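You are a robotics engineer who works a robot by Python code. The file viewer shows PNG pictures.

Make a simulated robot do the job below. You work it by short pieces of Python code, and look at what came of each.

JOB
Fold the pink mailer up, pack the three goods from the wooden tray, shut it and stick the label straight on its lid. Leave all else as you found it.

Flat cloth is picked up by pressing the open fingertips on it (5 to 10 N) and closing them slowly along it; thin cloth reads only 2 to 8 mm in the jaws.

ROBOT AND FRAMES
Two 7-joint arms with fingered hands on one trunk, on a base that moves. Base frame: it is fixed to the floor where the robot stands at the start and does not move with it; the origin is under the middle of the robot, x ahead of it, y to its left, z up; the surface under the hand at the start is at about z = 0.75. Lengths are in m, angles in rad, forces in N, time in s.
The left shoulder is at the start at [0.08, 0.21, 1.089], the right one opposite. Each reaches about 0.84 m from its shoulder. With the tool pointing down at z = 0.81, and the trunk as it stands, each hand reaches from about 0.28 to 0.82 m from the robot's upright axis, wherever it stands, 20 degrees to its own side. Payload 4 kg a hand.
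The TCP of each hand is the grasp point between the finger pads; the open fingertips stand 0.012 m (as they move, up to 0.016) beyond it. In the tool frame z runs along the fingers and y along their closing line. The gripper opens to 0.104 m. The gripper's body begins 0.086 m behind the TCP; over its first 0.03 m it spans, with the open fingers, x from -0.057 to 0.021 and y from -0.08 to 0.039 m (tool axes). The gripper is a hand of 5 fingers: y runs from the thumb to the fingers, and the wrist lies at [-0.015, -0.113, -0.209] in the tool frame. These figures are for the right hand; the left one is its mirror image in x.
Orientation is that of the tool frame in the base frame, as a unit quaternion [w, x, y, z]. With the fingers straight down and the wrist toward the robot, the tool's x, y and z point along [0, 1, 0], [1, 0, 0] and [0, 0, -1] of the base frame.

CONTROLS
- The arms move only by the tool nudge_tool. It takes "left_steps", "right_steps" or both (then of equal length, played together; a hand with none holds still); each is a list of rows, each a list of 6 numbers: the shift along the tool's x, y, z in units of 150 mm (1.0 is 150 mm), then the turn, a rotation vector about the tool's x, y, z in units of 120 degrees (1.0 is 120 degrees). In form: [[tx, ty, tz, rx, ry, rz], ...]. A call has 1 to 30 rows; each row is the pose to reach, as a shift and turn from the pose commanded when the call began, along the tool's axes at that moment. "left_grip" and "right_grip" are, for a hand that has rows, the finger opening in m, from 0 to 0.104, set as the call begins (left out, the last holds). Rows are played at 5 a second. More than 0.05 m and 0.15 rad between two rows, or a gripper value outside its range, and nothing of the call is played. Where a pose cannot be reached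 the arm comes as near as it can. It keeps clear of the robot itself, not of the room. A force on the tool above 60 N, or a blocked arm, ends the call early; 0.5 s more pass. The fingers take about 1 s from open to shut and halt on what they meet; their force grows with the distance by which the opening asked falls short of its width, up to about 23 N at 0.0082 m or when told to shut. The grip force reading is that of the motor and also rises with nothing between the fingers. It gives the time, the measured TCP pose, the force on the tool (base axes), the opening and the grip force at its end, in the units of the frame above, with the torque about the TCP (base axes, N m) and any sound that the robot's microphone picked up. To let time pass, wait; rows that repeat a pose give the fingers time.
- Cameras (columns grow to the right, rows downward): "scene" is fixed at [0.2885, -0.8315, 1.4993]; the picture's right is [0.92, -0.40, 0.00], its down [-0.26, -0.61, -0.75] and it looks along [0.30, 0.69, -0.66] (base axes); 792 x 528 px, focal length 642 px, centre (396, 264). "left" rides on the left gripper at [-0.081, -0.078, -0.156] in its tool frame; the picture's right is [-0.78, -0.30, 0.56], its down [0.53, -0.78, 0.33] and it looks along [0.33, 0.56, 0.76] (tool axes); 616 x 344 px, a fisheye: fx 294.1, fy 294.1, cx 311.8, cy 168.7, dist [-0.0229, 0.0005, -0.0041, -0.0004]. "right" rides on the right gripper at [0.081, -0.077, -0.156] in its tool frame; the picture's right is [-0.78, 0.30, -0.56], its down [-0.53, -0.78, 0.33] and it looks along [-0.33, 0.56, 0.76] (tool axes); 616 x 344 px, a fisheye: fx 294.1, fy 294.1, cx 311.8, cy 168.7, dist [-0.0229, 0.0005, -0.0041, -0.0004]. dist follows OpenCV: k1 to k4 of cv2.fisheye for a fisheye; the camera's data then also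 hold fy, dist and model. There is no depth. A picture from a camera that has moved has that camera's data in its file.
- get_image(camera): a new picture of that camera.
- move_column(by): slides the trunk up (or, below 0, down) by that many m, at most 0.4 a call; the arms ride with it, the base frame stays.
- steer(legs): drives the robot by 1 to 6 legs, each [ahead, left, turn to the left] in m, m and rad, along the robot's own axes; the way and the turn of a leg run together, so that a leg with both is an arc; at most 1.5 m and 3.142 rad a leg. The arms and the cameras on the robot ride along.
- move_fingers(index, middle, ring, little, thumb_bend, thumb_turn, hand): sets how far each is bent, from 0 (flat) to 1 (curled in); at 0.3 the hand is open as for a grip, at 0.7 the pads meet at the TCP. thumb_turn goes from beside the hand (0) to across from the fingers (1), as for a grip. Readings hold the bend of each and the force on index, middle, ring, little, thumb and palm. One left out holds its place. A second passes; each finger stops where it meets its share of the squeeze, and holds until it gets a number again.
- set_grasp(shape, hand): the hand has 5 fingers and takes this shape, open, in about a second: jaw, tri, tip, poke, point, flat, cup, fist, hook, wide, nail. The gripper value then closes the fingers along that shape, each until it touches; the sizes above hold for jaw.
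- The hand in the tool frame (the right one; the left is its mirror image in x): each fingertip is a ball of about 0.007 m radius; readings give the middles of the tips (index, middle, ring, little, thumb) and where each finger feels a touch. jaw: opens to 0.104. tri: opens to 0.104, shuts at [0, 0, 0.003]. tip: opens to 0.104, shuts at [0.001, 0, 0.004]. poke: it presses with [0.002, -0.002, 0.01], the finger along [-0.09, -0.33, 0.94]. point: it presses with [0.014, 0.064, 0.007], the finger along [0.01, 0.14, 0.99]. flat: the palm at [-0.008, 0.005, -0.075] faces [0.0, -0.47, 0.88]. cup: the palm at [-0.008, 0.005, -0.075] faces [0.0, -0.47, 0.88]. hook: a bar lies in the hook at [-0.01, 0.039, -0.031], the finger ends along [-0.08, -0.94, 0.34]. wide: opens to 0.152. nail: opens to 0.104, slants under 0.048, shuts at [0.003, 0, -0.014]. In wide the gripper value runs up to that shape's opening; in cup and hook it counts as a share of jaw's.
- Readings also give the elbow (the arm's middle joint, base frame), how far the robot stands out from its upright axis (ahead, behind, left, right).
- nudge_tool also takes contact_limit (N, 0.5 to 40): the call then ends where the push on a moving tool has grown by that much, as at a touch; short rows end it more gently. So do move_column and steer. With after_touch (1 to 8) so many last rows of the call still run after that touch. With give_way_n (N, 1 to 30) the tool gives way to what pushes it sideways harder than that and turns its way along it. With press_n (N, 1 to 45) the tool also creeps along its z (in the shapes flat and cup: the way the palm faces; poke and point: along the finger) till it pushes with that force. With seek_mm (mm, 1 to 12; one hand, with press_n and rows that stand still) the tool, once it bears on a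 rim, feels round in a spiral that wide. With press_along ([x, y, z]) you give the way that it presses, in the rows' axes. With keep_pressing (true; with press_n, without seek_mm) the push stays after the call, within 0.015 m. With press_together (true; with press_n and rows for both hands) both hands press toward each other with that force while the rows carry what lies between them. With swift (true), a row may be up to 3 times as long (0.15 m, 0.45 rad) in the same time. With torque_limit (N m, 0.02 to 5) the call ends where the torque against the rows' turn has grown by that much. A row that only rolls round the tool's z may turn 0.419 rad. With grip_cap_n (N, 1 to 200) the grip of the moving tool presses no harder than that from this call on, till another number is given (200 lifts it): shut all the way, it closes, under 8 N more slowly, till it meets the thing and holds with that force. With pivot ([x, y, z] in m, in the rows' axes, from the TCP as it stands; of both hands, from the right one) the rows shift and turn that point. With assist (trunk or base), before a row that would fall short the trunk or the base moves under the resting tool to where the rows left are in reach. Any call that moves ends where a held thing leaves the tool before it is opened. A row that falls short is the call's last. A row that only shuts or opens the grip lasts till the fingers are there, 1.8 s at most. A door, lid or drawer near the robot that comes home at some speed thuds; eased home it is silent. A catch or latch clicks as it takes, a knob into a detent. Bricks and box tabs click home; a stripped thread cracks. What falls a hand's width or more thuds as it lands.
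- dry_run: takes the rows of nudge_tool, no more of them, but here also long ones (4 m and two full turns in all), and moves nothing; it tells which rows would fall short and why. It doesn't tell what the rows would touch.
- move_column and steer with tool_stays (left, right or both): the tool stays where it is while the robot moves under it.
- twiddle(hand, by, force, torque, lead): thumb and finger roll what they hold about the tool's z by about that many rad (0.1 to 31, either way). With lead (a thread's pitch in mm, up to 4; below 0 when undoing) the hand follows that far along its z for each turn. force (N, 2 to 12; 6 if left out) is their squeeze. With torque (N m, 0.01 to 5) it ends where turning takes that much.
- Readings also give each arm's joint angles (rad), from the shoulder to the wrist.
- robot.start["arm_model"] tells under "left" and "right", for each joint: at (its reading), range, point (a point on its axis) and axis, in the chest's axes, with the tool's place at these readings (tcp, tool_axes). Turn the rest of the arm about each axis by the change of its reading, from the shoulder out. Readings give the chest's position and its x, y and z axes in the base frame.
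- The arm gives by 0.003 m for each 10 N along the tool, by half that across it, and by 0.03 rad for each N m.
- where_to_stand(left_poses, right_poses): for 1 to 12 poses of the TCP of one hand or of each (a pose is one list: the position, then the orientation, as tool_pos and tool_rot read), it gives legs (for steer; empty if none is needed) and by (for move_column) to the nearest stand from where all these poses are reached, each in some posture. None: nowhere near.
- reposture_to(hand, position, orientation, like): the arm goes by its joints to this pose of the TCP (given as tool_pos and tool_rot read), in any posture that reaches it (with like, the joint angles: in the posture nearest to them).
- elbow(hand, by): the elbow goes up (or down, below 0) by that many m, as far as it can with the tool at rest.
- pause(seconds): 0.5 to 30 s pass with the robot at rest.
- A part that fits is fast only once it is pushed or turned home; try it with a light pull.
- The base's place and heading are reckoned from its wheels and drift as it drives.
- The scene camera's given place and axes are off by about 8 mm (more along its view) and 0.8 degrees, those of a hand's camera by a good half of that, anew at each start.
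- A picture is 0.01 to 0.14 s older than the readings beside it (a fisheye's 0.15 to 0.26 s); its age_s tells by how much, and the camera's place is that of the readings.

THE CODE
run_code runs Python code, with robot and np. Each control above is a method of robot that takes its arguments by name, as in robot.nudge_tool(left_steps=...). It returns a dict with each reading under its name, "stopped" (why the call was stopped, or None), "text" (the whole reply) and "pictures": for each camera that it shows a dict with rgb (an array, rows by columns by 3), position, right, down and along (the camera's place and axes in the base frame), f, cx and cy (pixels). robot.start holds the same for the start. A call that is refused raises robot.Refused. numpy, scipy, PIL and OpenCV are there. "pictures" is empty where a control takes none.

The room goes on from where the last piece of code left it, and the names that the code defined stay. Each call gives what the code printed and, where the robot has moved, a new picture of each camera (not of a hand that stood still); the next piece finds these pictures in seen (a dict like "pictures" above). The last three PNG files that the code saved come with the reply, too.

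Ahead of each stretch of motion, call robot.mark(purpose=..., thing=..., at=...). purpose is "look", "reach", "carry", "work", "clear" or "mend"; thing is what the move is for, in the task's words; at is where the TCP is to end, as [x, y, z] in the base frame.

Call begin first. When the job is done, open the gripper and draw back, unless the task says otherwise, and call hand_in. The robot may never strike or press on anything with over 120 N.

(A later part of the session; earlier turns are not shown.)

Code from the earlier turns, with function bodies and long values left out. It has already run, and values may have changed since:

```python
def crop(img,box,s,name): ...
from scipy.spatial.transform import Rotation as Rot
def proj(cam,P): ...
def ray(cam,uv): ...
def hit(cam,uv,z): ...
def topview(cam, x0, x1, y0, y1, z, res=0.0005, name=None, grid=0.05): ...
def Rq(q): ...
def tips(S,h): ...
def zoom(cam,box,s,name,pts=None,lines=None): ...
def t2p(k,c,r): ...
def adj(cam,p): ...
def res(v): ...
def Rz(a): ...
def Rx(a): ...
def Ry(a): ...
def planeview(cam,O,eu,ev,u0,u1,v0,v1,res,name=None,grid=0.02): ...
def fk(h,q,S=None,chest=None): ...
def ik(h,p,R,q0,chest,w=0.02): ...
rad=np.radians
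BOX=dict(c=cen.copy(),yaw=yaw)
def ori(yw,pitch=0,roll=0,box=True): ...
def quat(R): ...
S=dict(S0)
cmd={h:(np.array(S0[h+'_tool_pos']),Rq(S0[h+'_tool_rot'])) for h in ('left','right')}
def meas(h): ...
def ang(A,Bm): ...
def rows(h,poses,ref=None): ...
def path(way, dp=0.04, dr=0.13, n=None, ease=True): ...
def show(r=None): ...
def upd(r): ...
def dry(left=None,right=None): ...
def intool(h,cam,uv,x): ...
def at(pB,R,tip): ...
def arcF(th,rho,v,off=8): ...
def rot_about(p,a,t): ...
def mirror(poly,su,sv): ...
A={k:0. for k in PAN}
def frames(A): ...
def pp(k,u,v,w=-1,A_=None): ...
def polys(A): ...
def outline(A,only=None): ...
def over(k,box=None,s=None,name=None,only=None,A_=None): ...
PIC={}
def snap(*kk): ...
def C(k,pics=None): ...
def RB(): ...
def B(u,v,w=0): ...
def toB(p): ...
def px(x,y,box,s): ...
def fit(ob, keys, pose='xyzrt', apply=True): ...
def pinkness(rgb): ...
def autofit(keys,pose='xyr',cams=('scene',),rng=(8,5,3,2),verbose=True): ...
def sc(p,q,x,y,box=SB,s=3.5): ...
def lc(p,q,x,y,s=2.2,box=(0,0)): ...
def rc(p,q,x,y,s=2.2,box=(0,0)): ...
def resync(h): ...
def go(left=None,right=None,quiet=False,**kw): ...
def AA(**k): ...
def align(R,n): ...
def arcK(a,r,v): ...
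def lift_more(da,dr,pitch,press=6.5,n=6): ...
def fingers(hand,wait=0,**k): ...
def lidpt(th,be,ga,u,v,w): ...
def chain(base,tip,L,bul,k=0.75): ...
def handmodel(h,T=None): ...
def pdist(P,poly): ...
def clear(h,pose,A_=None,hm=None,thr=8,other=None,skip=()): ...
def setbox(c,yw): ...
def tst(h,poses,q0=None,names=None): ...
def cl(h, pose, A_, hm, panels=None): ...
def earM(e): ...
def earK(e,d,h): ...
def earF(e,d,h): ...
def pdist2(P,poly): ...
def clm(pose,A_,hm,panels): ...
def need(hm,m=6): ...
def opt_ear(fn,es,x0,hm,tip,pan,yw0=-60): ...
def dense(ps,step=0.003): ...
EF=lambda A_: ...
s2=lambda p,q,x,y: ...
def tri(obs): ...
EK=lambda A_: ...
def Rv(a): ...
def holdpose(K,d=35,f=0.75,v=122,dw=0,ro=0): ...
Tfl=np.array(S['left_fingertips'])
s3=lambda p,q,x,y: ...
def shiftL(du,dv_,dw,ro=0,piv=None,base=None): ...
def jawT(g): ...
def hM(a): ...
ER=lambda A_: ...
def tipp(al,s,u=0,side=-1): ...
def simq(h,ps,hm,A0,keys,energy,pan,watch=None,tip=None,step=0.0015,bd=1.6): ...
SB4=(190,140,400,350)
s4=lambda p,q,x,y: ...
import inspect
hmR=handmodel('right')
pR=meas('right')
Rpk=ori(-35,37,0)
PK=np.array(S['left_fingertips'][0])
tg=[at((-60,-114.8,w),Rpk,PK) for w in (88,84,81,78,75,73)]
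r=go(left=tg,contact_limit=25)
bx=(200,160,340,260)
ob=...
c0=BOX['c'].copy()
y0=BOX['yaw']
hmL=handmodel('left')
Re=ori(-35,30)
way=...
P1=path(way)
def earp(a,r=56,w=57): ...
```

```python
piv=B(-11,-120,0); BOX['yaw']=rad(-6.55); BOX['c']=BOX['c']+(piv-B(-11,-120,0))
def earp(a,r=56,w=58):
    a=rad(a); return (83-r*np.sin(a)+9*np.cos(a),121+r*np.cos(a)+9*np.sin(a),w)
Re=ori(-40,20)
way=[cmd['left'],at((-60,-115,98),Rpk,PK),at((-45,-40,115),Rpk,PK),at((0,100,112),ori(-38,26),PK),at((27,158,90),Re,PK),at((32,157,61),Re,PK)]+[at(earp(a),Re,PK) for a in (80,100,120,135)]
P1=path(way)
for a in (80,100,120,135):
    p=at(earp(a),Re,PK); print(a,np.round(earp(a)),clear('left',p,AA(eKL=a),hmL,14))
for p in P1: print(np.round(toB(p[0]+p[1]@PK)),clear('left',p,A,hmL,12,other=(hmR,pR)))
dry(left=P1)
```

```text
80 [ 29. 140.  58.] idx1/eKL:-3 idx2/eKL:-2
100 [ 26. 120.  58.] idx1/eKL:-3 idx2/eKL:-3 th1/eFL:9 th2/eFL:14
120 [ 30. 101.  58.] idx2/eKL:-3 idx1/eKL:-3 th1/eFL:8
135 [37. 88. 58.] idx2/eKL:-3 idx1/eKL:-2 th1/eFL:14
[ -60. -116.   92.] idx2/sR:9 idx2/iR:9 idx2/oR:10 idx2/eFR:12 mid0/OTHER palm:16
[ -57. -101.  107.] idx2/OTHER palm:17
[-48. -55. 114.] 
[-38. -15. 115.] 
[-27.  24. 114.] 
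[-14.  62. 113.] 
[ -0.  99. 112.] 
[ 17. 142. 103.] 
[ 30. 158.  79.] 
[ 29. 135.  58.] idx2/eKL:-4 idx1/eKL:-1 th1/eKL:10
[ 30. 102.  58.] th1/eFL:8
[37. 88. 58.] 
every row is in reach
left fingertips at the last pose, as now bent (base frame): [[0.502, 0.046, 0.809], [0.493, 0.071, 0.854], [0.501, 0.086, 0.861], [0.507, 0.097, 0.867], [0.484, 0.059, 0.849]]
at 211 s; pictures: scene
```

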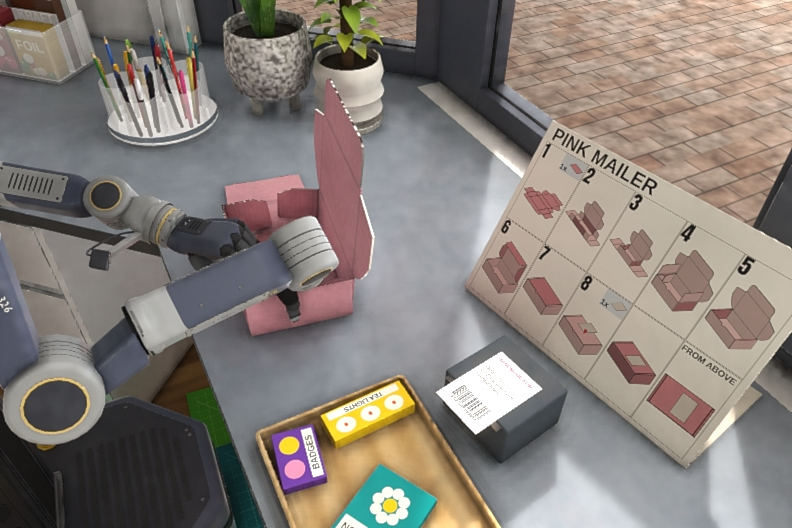

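```python
wayA=[cmd['left'],at((-60,-115,98),Rpk,PK),at((-45,-40,115),Rpk,PK),at((0,100,112),ori(-38,26),PK),at((27,158,92),Re,PK),at((32,157,62),Re,PK)]
ea=[(80,Re),(100,Re),(120,ori(-36,22)),(136,ori(-31,25)),(150,ori(-26,28))]
PA=path(wayA); PB=[at(earp(a),R,PK) for a,R in ea]
for (a,R),p in zip(ea,PB): print(a,np.round(earp(a)),clear('left',p,AA(eKL=a),hmL,20))
for p in PA[-4:]: print(np.round(toB(p[0]+p[1]@PK)),clear('left',p,A,hmL,12))
assert 'lid' not in clear('left',PB[-1],AA(eKL=150),hmL,8)
robot.mark(purpose='work',thing="mailer's back-left ear",at=[float(x) for x in np.round(PB[-1][0],3)])
go(left=PA+PB)
snap('scene','left','right')
A['eKL']=150
over('scene',SB4,5,'a.png'); over('right',name='b.png')
```

```text
80 [ 29. 140.  58.] idx1/eKL:-3 idx2/eKL:-2 idx0/eKL:15 th1/eKL:18 th2/eKL:19
100 [ 26. 120.  58.] idx1/eKL:-3 idx2/eKL:-3 th1/eFL:9 th2/eFL:14 idx0/eKL:16 mid1/eKL:18 mid0/eKL:19
120 [ 30. 101.  58.] idx2/eKL:-3 idx1/eKL:-2 th1/eFL:6 th0/eFL:11 th2/eFL:14 idx0/eKL:17 mid1/eKL:18 mid0/eKL:19
136 [38. 87. 58.] idx2/eKL:-2 idx1/eKL:-1 th0/eFL:8 th1/eFL:10 idx0/eKL:19 mid1/eKL:19
150 [47. 77. 58.] idx2/eKL:-1 idx1/eKL:1 th0/eFL:16 th1/eFL:19 mid0/lid:19 mid1/eKL:20
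[  6. 115. 110.] 
[ 22. 152.  99.] 
[ 30. 158.  79.] 
[ 32. 157.  62.] idx2/eKL:7 idx1/eKL:8
t 214.8 stopped: None
left B [46.3 79.9 58.3] xyz [0.5095 0.0375 0.8108] F [-0.9, 0.3, 0.5] gap 0.0003 ff [0.3, 0.0, 0.0, 0.0, 0.0, 0.0] elb [0.0552, 0.2108, 0.9219] err [ 0.1 -0.9 -1.6] 0.009
right B [ -11.2 -120.4   28. ] xyz [ 0.4296 -0.155   0.7805] F [-1.0, -0.8, 8.6] gap 0.0112 ff [8.4, 5.3, 0.8, 3.1, 17.9, 0.0] elb [0.1369, -0.3154, 0.946] err [-0.1 -0.3  2.5] 0.008
  > left_touch: [[-0.0055, 0.0087, 0.0043], -, -, -, -]
  > right_touch: [[0.0059, 0.0051, 0.003], [-0.0114, 0.0049, 0.0014], [-0.0276, 0.0049, -0.0017], [-0.043, 0.0053, -0.0119], [-0.0001, -0.0034, 0.002]]
  > left joints allow a turn about the tool's z of: [4.712, -0.175]
  > stops so far: 1, the hardest at 63 N
at 215 s; pictures: scene, left, a.png, b.png
```

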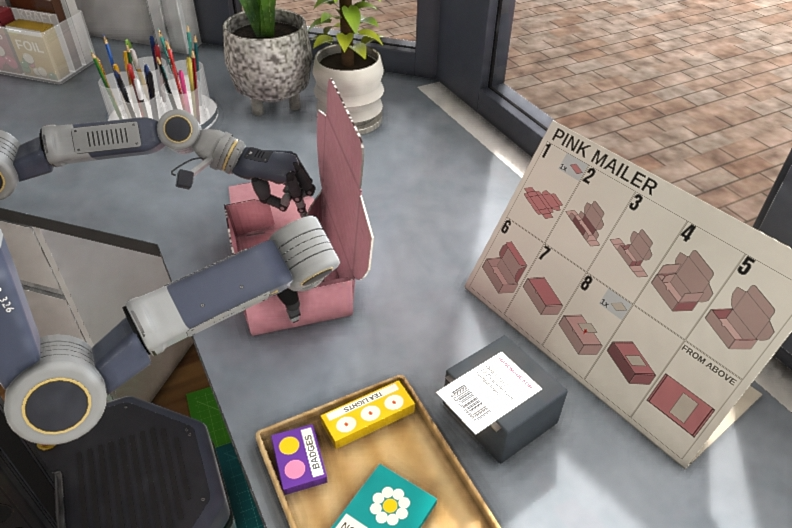

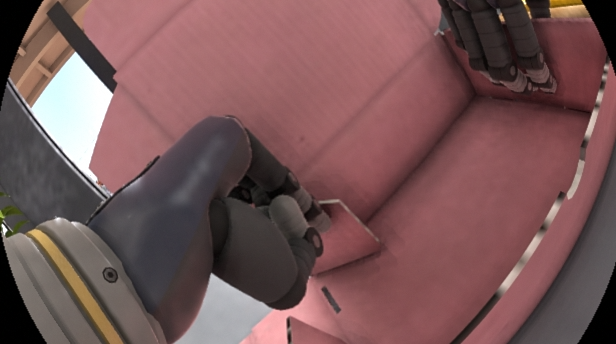

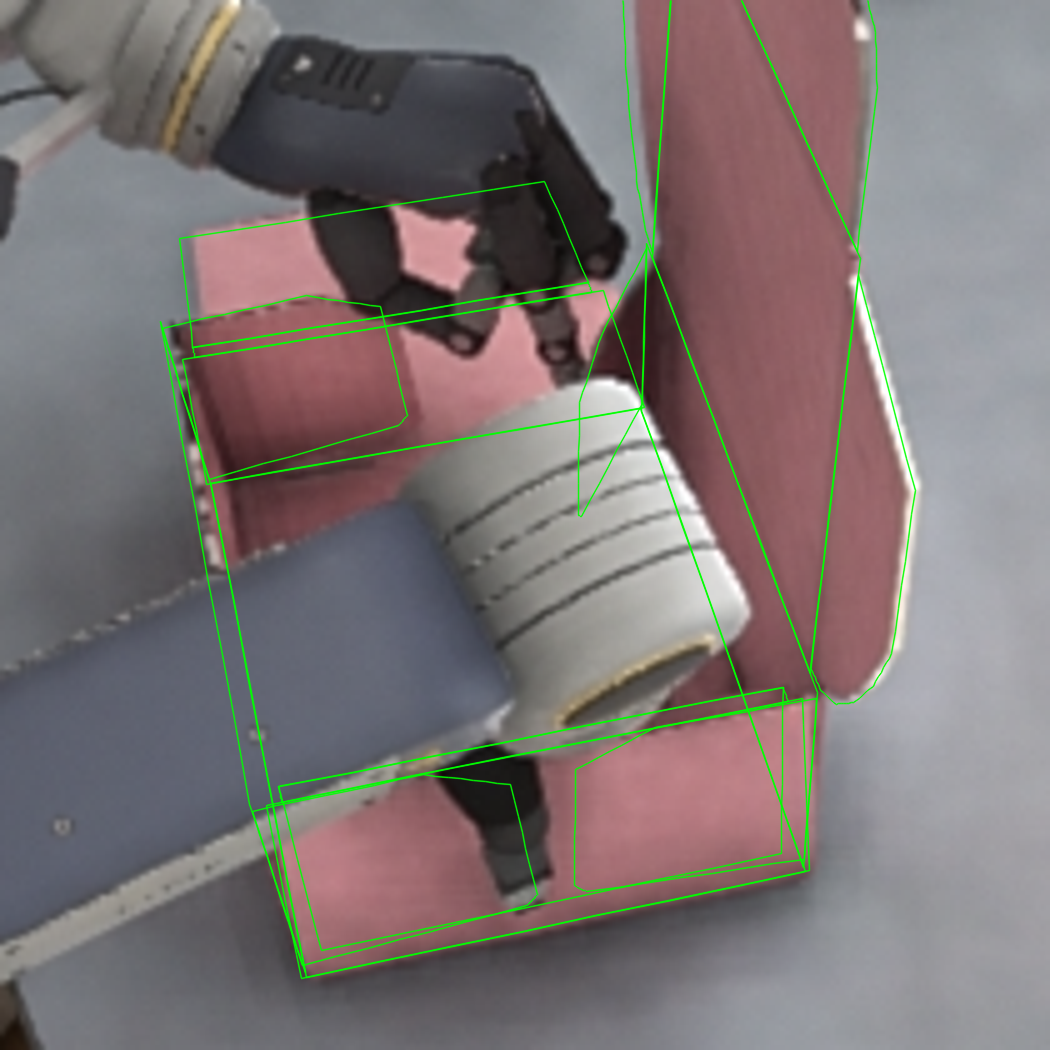

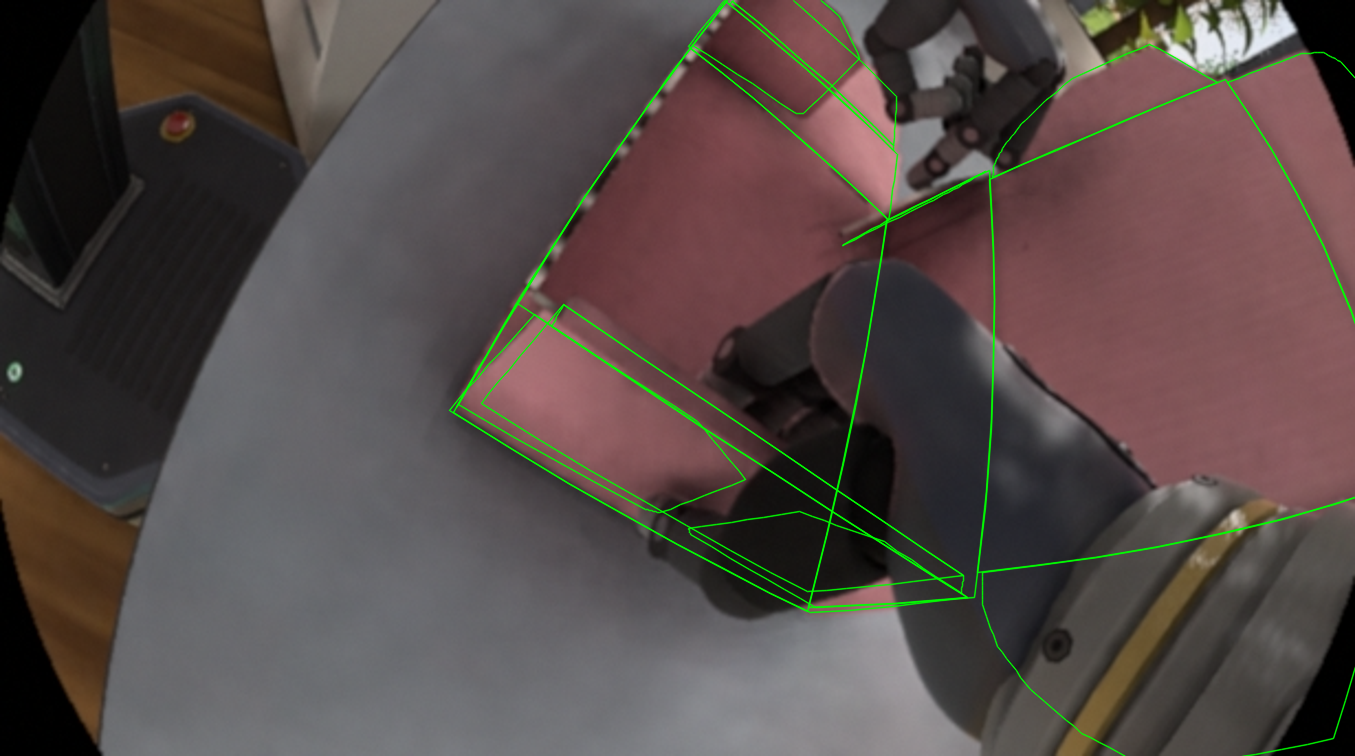

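```python
PIC_L3=dict(PIC['left'])
BOX['yaw']=rad(-7.0); BOX['c']=BOX['c']+(piv-B(-11,-120,0))
Rd=ori(-24,33)
deep=[at(earp(158),ori(-25,31),PK),at(earp(166),Rd,PK)]
print(clear('left',deep[-1],AA(eKL=163),hmL,20))
back=[at(earp(a),R,PK) for a,R in [(156,ori(-25,31)),(138,ori(-30,26)),(118,ori(-35,22)),(100,Re),(86,Re)]]
MT=Tfl[1].copy()
hmF=handmodel('left',Tfl)
stg=at((-75,225,105),ori(-30,14),MT); print(np.round(toB(stg[0])))
PC=path([back[-1],at((28,152,66),Re,PK),(B(-50,215,85),ori(-35,17)),stg])
for p in PC: print(np.round(toB(p[0]+p[1]@PK)),clear('left',p,AA(eKL=88),hmL,12))
def holder(p,hm):
    W=p[0]+hm[1]@p[1].T; d=np.hypot(W[:,0]-0.345,W[:,1]-0.565)-hm[2]-0.118; return int(d.min()*1000)
print(holder(stg,hmF),clear('left',stg,AA(eKL=88),hmF,40))
tst('left',PC[::2]+[stg,at((-115,235,10),ori(-28,12),MT)])
```

```text
idx2/eKL:-3 idx1/eKL:1 mid0/lid:10 ring0/lid:12 idx2/K:14 idx1/K:14 idx1/lid:14 idx2/lid:14 mid1/lid:14 lit0/dL:16 lit0/lid:16 ring1/lid:17 ring0/dL:17 ring0/eKL:19 mid1/eKL:19 idx0/lid:19 ring1/eKL:20 ring1/dL:20
[-166.  264.   60.]
[ 28. 148.  65.] 
[ 16. 172.  73.] 
[-18. 195.  80.] 
[-54. 213.  83.] 
[-86. 231.  80.] 
[-120.  246.   73.] 
[-151.  256.   63.] 
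[-165.  261.   58.] 
85 
left 0 [0.502 0.111 0.819] err 0.0000 0.000 [ 0.59  0.15 -0.53  1.56  0.89 -1.09 -1.04] elb [0.1  0.23 0.92] wr [0.39 0.25 0.98]
left 1 [0.462 0.162 0.835] err 0.0000 0.000 [ 0.71  0.04 -0.43  1.73  0.85 -1.28 -1.08] elb [0.07 0.21 0.92] wr [0.35 0.29 1.  ]
left 2 [0.398 0.206 0.835] err 0.0000 0.000 [ 0.82 -0.13 -0.27  1.9   0.84 -1.46 -1.22] elb [0.04 0.17 0.92] wr [0.28 0.33 1.  ]
left 3 [0.337 0.24  0.818] err 0.0000 0.000 [ 0.9  -0.26 -0.09  1.96  0.87 -1.58 -1.41] elb [0.02 0.13 0.93] wr [0.22 0.35 0.99]
left 4 [0.323 0.246 0.813] err 0.0000 0.000 [ 0.92 -0.29 -0.05  1.96  0.87 -1.6  -1.46] elb [0.01 0.13 0.94] wr [0.2  0.35 0.99]
left 5 [0.282 0.258 0.721] err 0.0000 0.000 [ 0.96 -0.36  0.06  1.72  0.88 -1.47 -1.77] elb [0.01 0.11 0.95] wr [0.16 0.36 0.9 ]
at 215 s; pictures: none, as the robot has not moved
```

```python
go(left=deep+back,quiet=True)
robot.mark(purpose='reach',thing="mailer's left side flap",at=[float(x) for x in np.round(stg[0],3)])
PC=path([cmd['left'],at((28,152,66),Re,PK),(B(-50,215,85),ori(-35,17)),stg])
go(left=PC)
upd(robot.set_grasp(shape='flat',hand='left')); print(S['left_fingertips'],S['left_bend'])
snap('scene','left','right')
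A['eKL']=88
over('scene',SB4,5,'a.png'); over('left',name='b.png'); zoom(C('scene'),(200,160,340,260),10,'c.png')
```

```text
t 218.8 stopped: None
left B [-163.1  261.8   59.5] xyz [0.3254 0.2429 0.812 ] F [-0.2, -0.4, 0.4] gap 0.0003 ff [0.0, 0.1, 0.0, 0.1, 0.0, 0.0] elb [0.015, 0.1215, 0.9395] err [0. 0. 0.] 0.007
right B [ -11.  -120.4   28. ] xyz [ 0.4298 -0.155   0.7805] F [-0.7, -0.7, 8.1] gap 0.0108 ff [7.6, 5.4, 0.8, 3.3, 17.6, 0.0] elb [0.1369, -0.3154, 0.946] err [ 0.1 -0.3  2.5] 0.008
  > right_touch: [[0.007, 0.0055, 0.0027], [-0.0103, 0.0051, 0.0023], [-0.027, 0.0056, -0.0018], [-0.0436, 0.005, -0.0126], [0.0006, -0.0043, 0.0007]]
  > left joints allow a turn about the tool's z of: [0.698, -0.175]
  > stops so far: 1, the hardest at 63 N
[[-0.011, 0.0939, -0.0206], [0.0116, 0.1041, -0.0155], [0.0327, 0.0914, -0.0185], [0.056, 0.0676, -0.0289], [-0.043, 0.0552, -0.0469]] [0.02, 0.01, 0.05, 0.13, 0.34, 0.16]
at 220 s; pictures: scene, left, a.png, b.png, c.png
```

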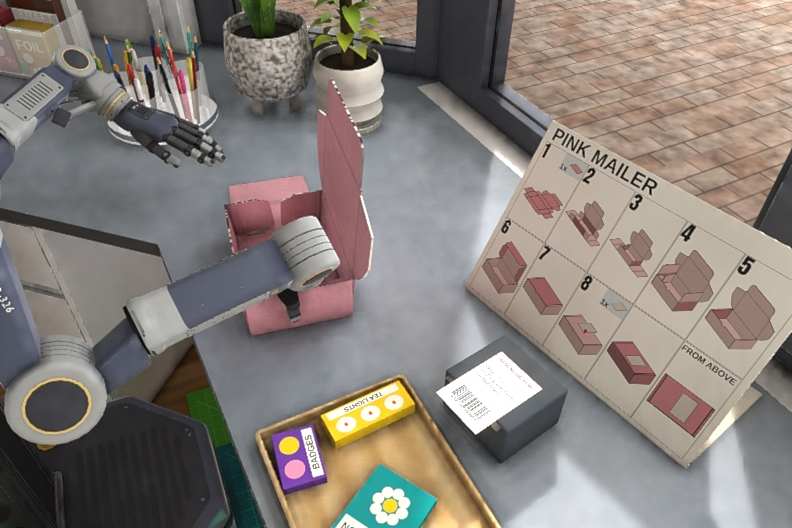

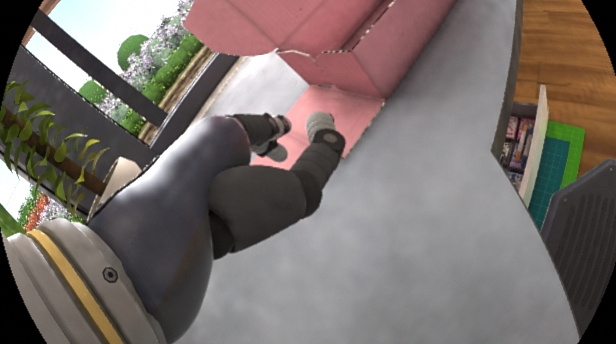

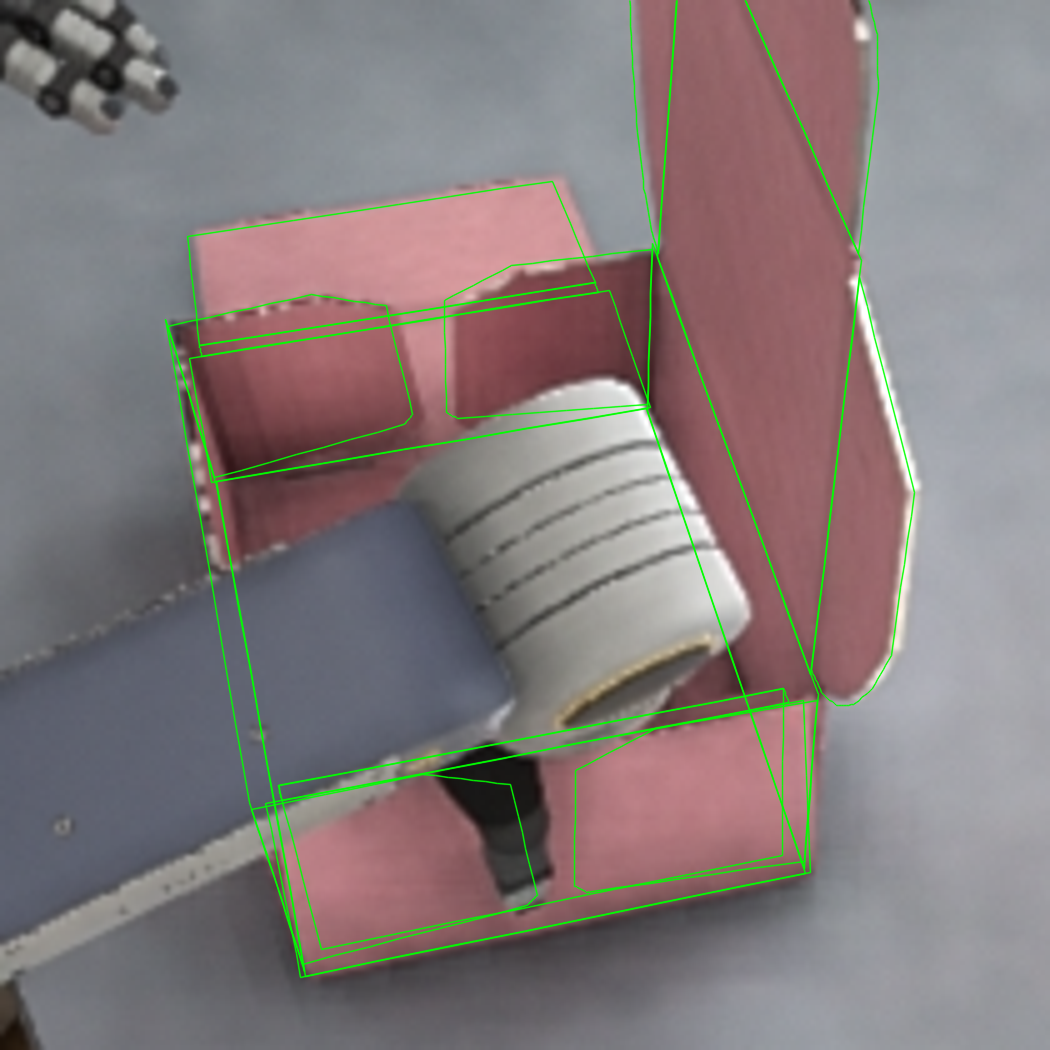

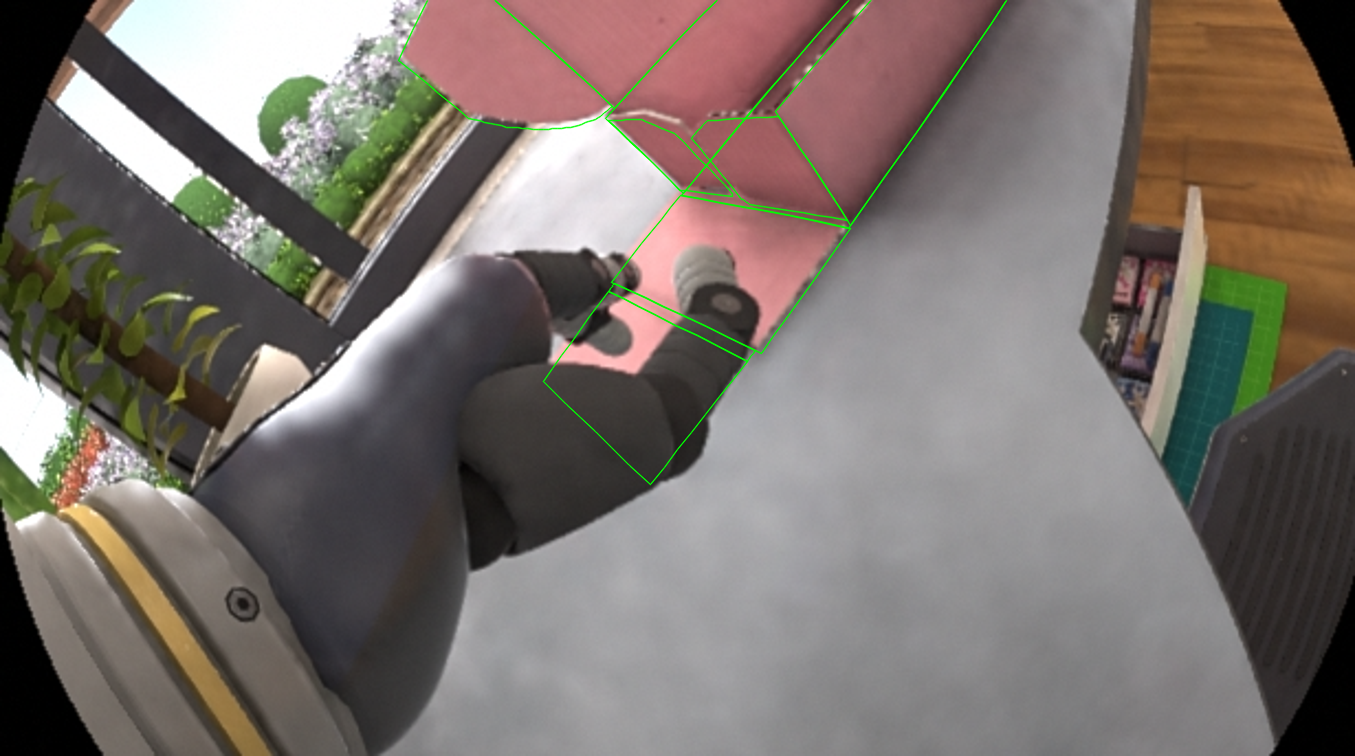

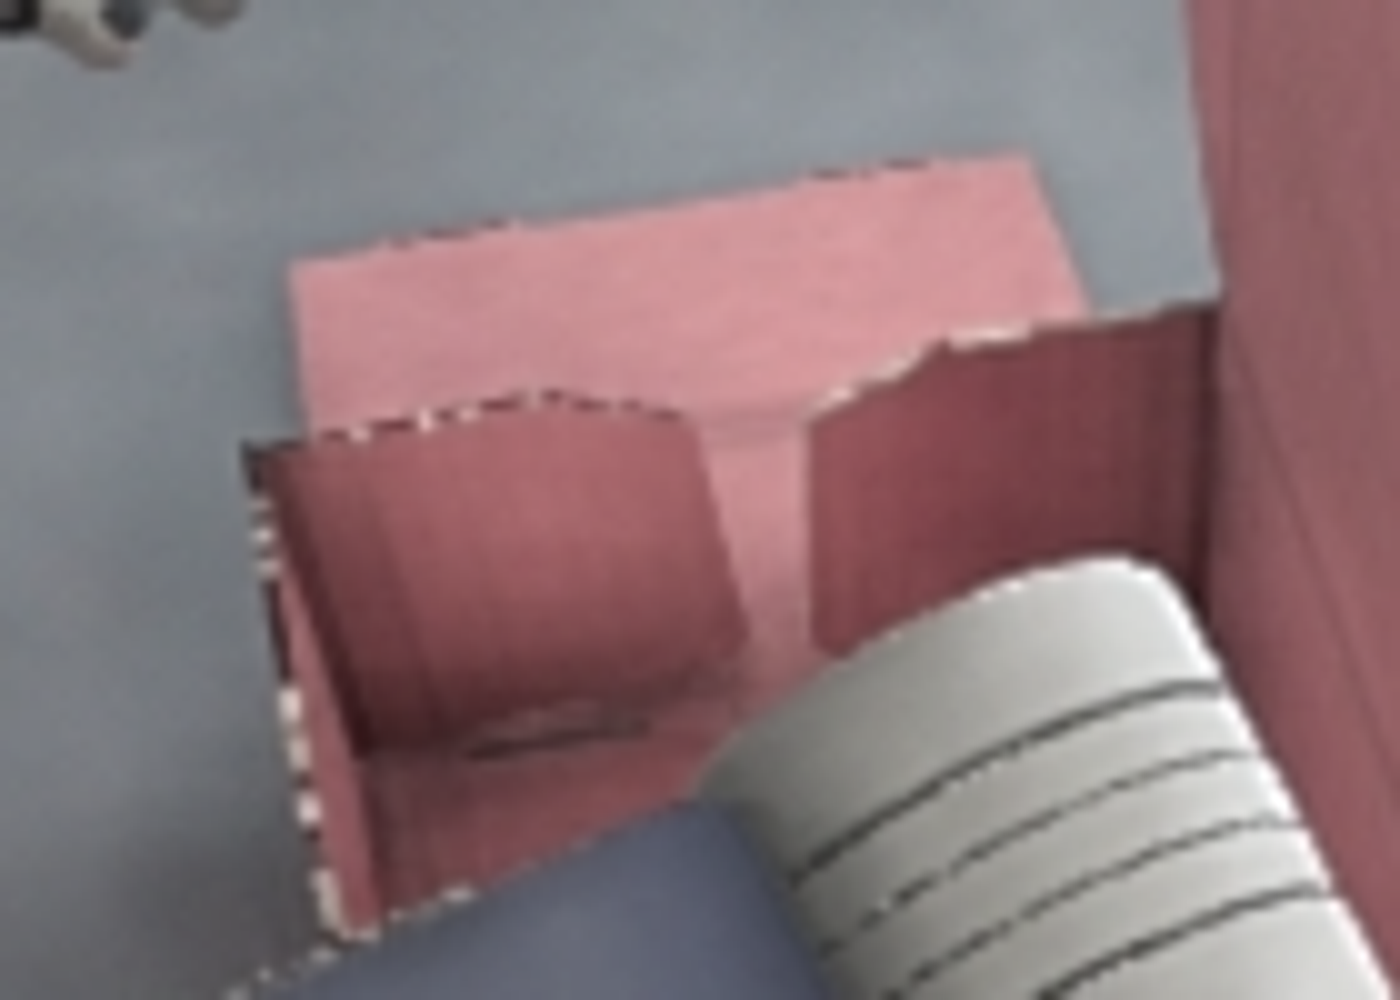

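```python
BOX['yaw']=rad(-7.2); BOX['c']=BOX['c']+(piv-B(-11,-120,0))
RH0=cmd['right']
def tiltR(th,extra=0):
    ax=RB()[:,0]; Q=Rot.from_rotvec(ax*rad(th)).as_matrix(); pv=B(0,-124,-2.5)
    return (pv+Q@(RH0[0]-pv),Rot.from_rotvec(ax*rad(extra)).as_matrix()@Q@RH0[1])
ent=at((-106,238,9),ori(-30,12),MT)
PL=path([cmd['left'],at((-104,238,50),ori(-30,13),MT),ent],n=6)
PR=[tiltR(t) for t in (1,2.6,4.6,6.4,7.6,8)]
print(clear('left',ent,A,hmF,20),holder(ent,hmF))
robot.mark(purpose='reach',thing="mailer's left side flap",at=[float(x) for x in np.round(ent[0],3)])
go(left=PL,right=PR)
snap('scene','left','right')
over('scene',SB4,5,'a.png'); over('left',name='b.png'); print(np.round(toB(tips(S,'left')),1))
```

```text
87
t 221.4 stopped: None
left B [-197.3  277.6  -31.9] xyz [0.2948 0.2632 0.7206] F [-0.1, 0.2, 0.1] gap 0.0961 ff [0.0, 0.1, 0.1, 0.1, 0.0, 0.0] elb [0.0211, 0.1137, 0.9436] err [ 0.7 -0.6  0.4] 0.01
right B [ -11.  -125.1   28.7] xyz [ 0.4292 -0.1596  0.7812] F [-0.5, -0.2, 8.4] gap 0.0114 ff [8.2, 6.8, 0.6, 3.3, 19.5, 0.0] elb [0.1267, -0.3151, 0.9409] err [-0.  -1.   2.9] 0.01
  > right_touch: [[0.007, 0.0062, 0.0023], [-0.01, 0.0061, 0.0012], [-0.0263, 0.0039, -0.003], [-0.0415, 0.0064, -0.0129], [0.0008, -0.0033, 0.0006]]
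  > left joints allow a turn about the tool's z of: [1.222, -1.745]
  > right joints allow a turn about the tool's z of: [2.967, -2.269]
  > stops so far: 1, the hardest at 63 N
[[-126.8  223.8   12.9]
 [-105.8  237.1    9.9]
 [-102.   260.5   12.6]
 [-113.5  292.2   19.2]
 [-179.7  218.8   25.9]]
at 221 s; pictures: scene, right, left, a.png, b.png
```

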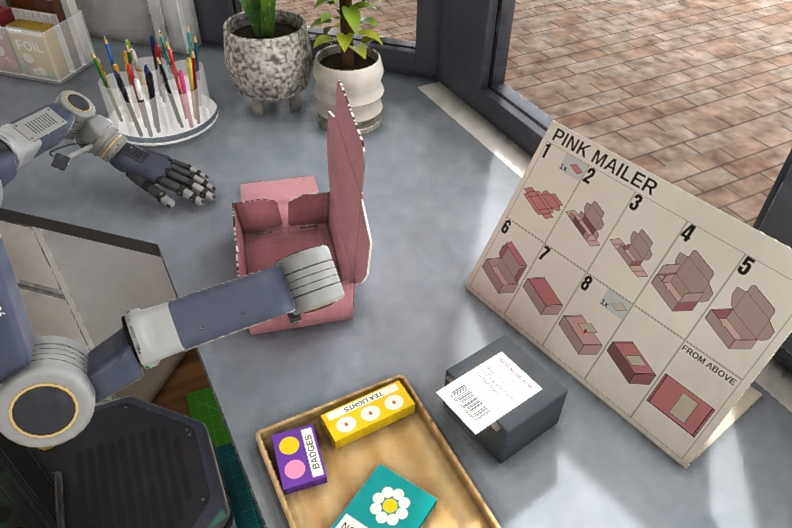

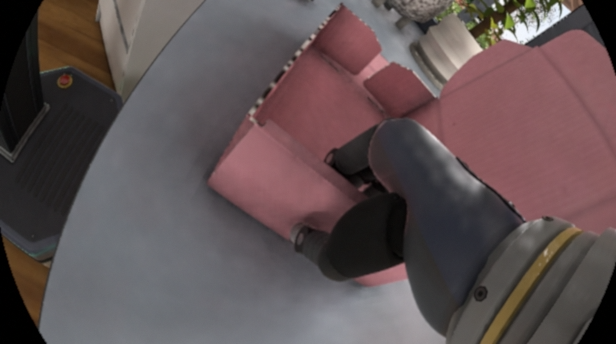

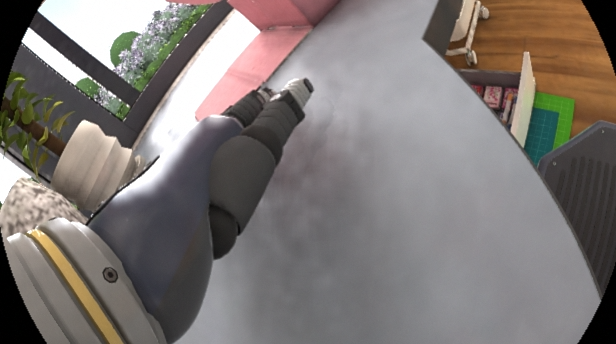

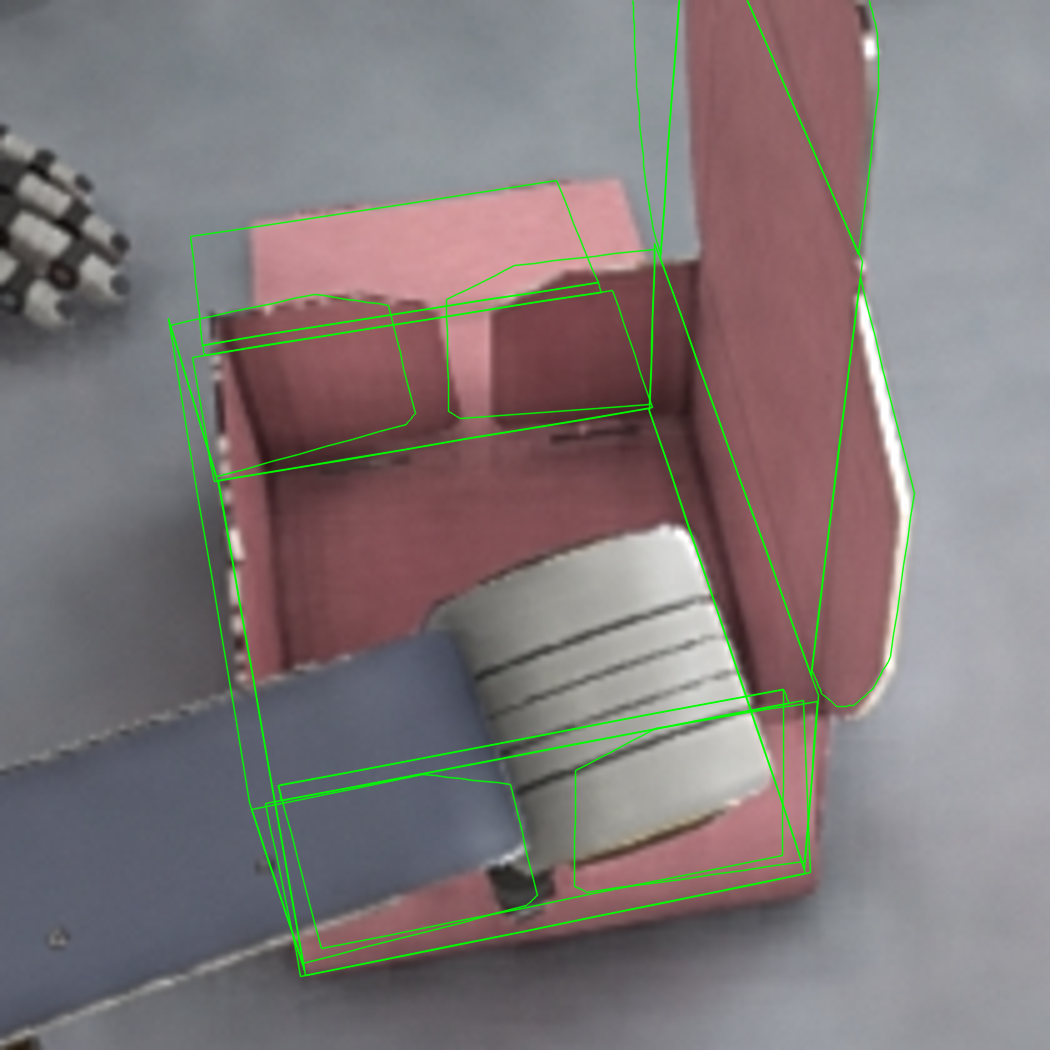

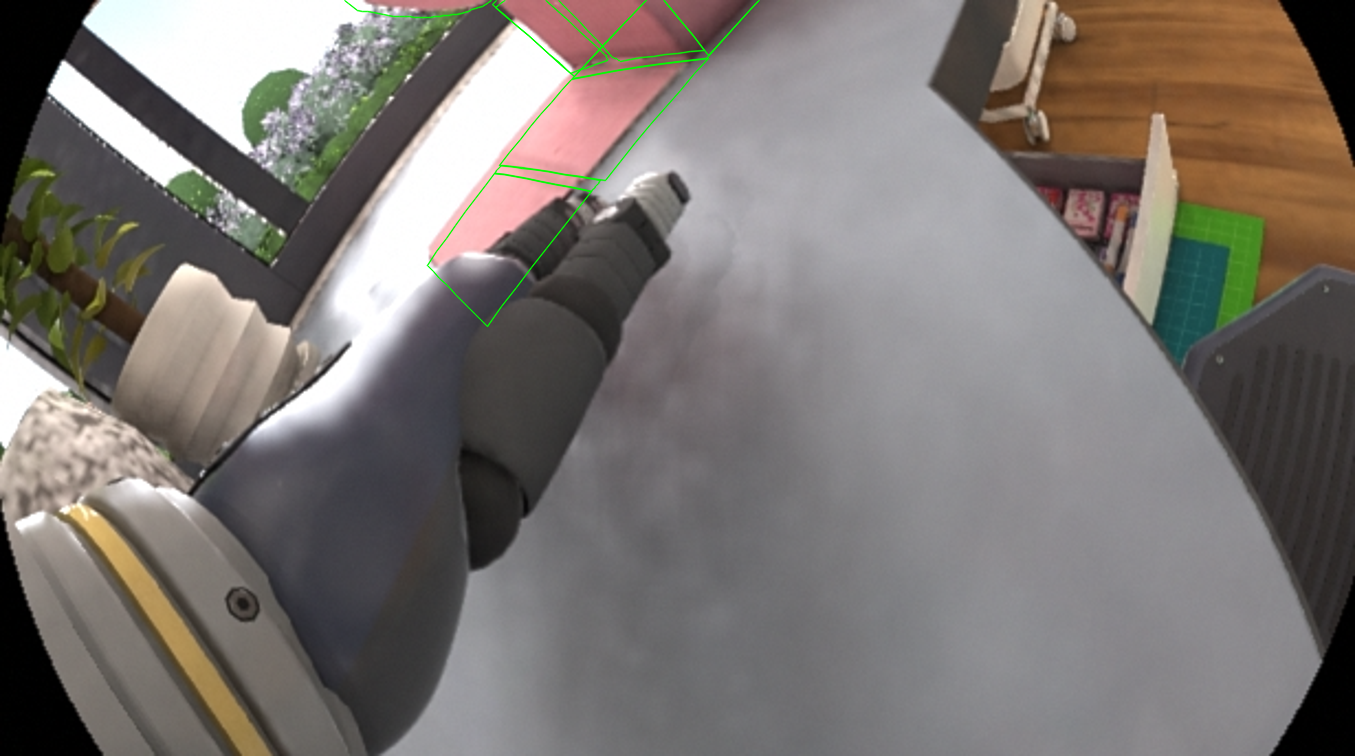

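```python
zoom(C('scene'),SB4,5,'a.png'); zoom(C('left'),(180,0,360,150),8,'b.png'); zoom(C('right'),(190,0,460,300),4,'c.png')
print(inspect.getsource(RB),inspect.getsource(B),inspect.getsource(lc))
```

```text
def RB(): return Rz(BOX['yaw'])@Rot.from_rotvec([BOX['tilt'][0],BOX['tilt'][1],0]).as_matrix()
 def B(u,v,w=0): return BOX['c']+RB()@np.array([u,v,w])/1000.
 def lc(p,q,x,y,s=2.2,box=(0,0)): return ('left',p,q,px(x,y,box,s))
at 221 s; pictures: a.png, b.png, c.png
```

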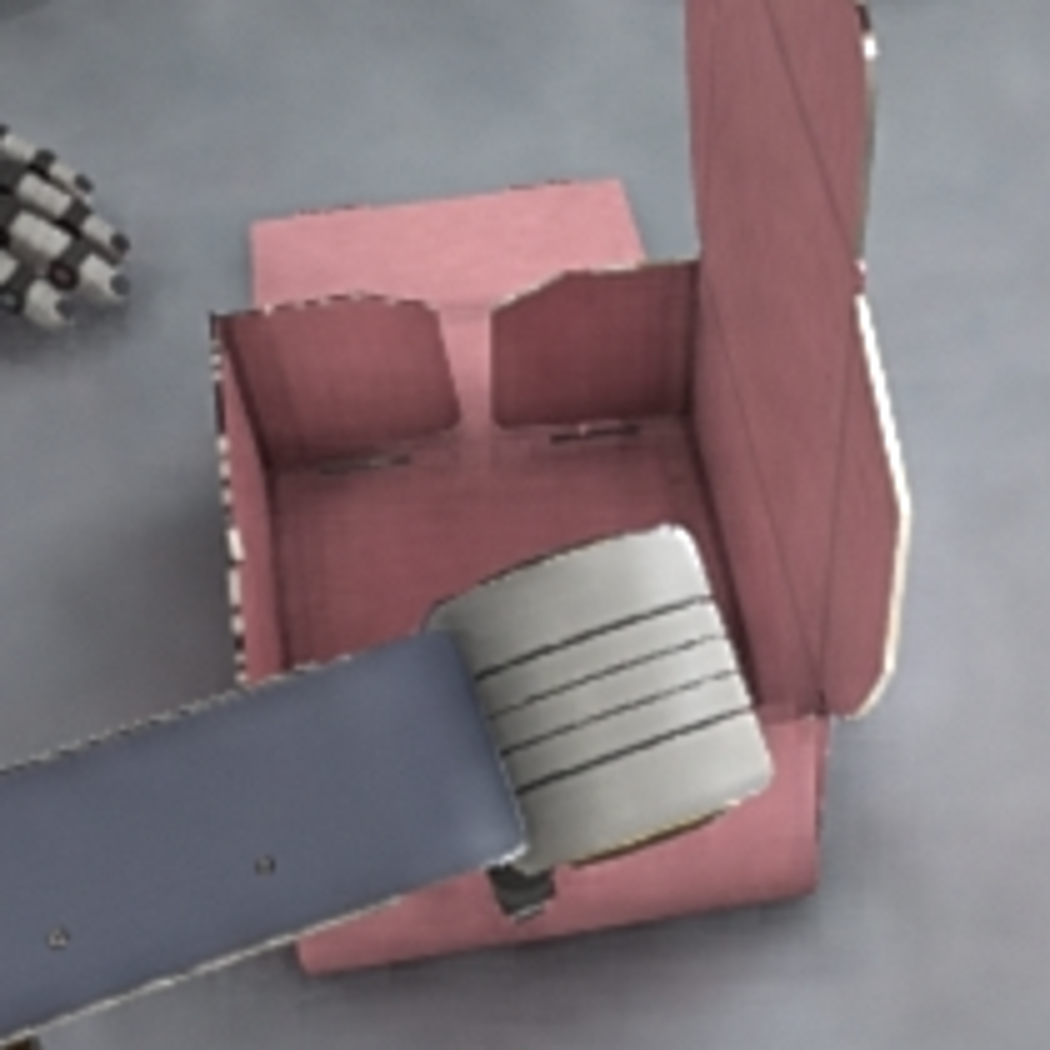

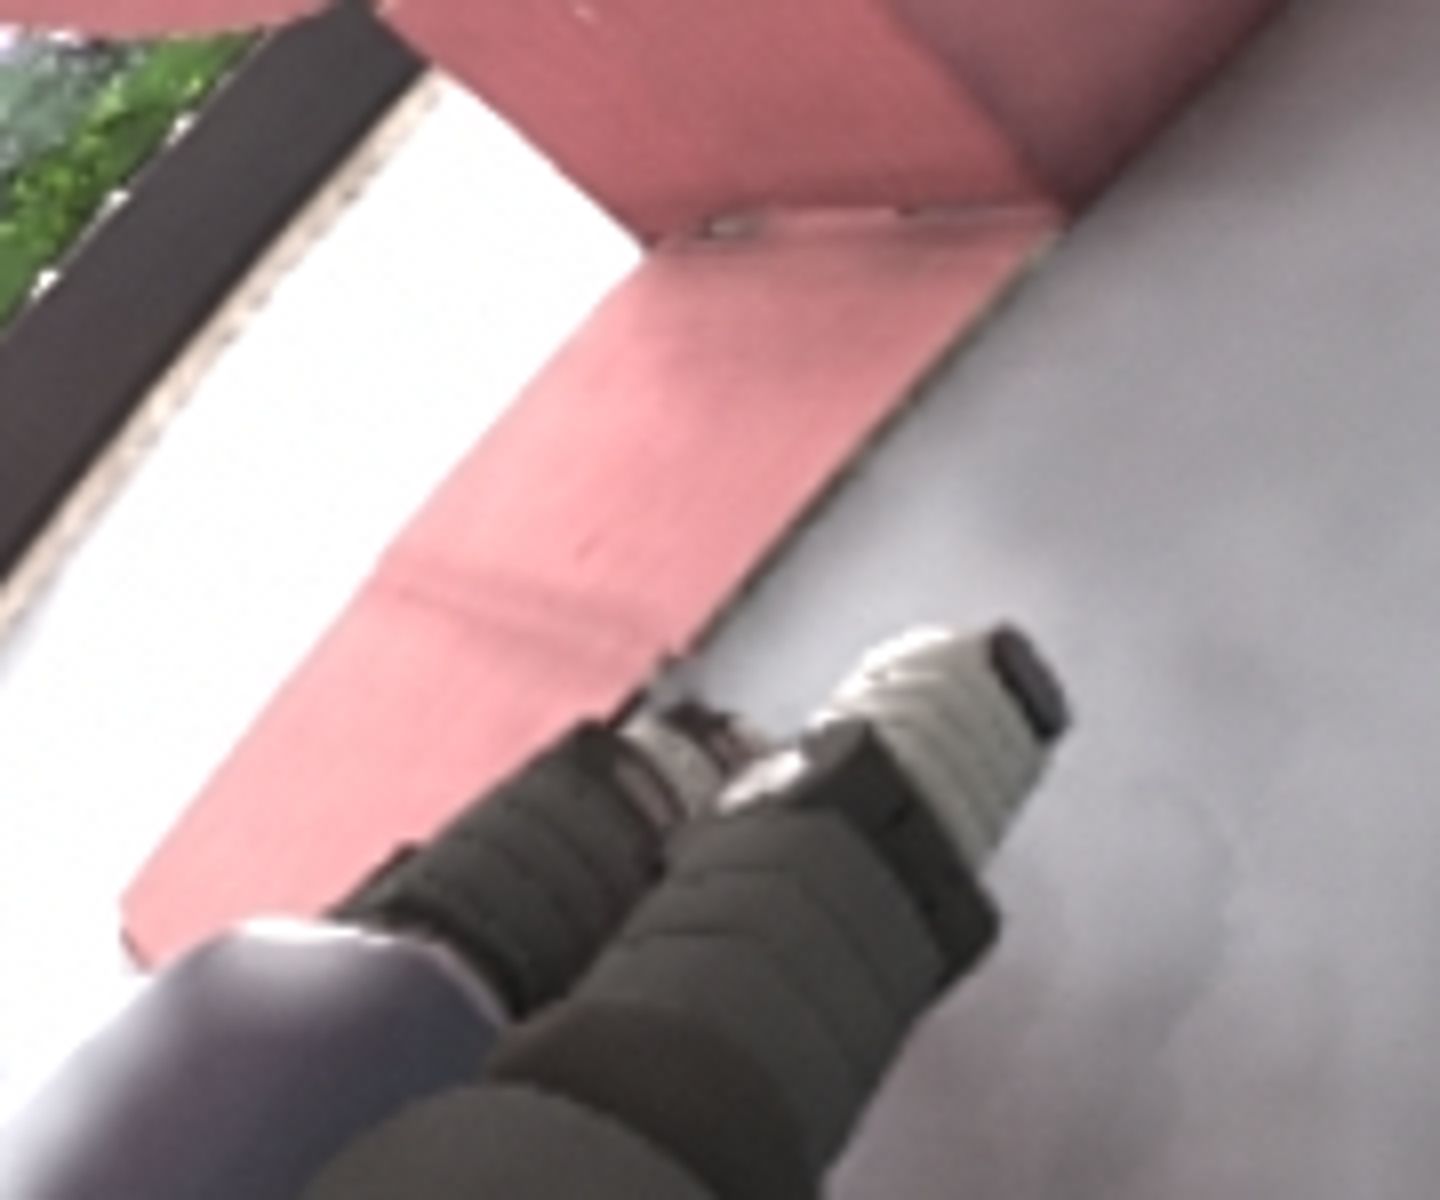

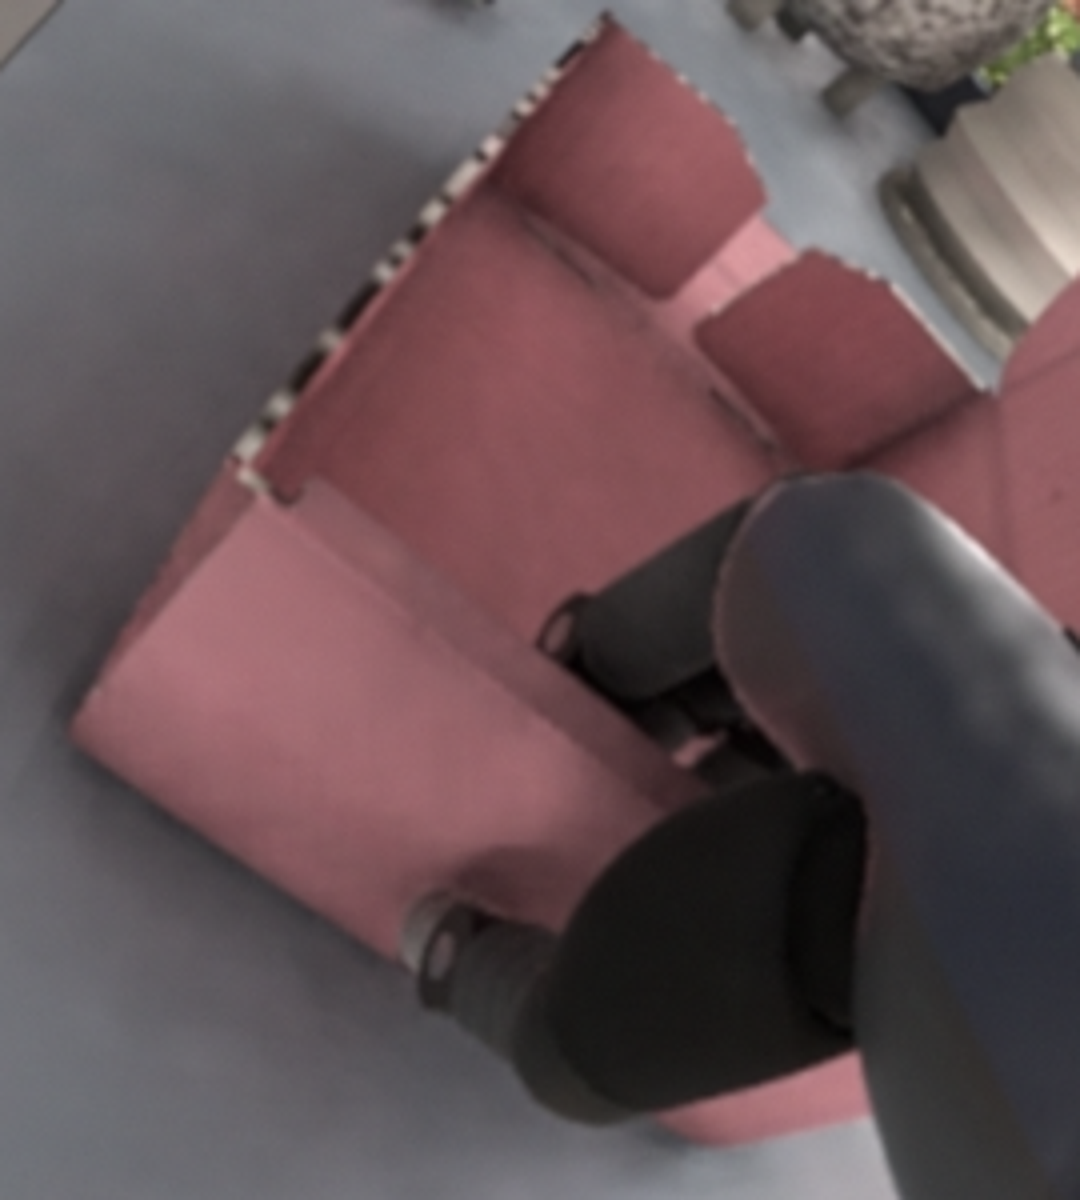

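```python
bL=(180,0); bR=(190,0)
ob=[sc('iL',(-73,278),251,222,SB4,5),sc('iL',(73,278),621,180,SB4,5),sc('F',(-155,121),212,315,SB4,5),sc('eKL',(152,121),697,261,SB4,5),
    sc('oR',(-80.5,-123,-2),305,976,SB4,5),sc('oR',(80.5,-123,-2),816,890,SB4,5),sc('base',(-42,117),364,465,SB4,5),sc('base',(42,117),595,433,SB4,5),
    lc('iL',(73,278),120,903,8,bL),lc('oL',(-80.5,199),672,648,8,bL),lc('base',(-80,121),1075,210,8,bL),lc('base',(80,121),648,250,8,bL),
    ('right','F',(-155,121),px(606,14,bR,4)),('right','oR',(-80.5,-123,-2),px(72,732,bR,4)),('right','base',(42,117),px(745,418,bR,4)),('right','base',(-42,117),px(562,248,bR,4))]
cS=dict(BOX)
fit(ob,['eKL'][:0],pose='xyzrt')
print(np.round(B(-73,278,0),4),np.round(B(73,278,0),4),np.round(B(-80,-123,0),4),np.round(B(80,-123,0),4))
```

```text
c [ 0.4628 -0.0407  0.7526] yaw -10.5 tilt [-0.1 -0.1] {} res [0.5 1.  1.4 0.9 1.  0.2 0.3 0.6 1.1 1.4 1.  1.3 2.7 2.2 1.3 2.6]
[0.4416 0.246  0.7519] [0.5851 0.2194 0.7521] [ 0.3618 -0.1471  0.7528] [ 0.5191 -0.1762  0.753 ]
at 221 s; pictures: none, as the robot has not moved
```

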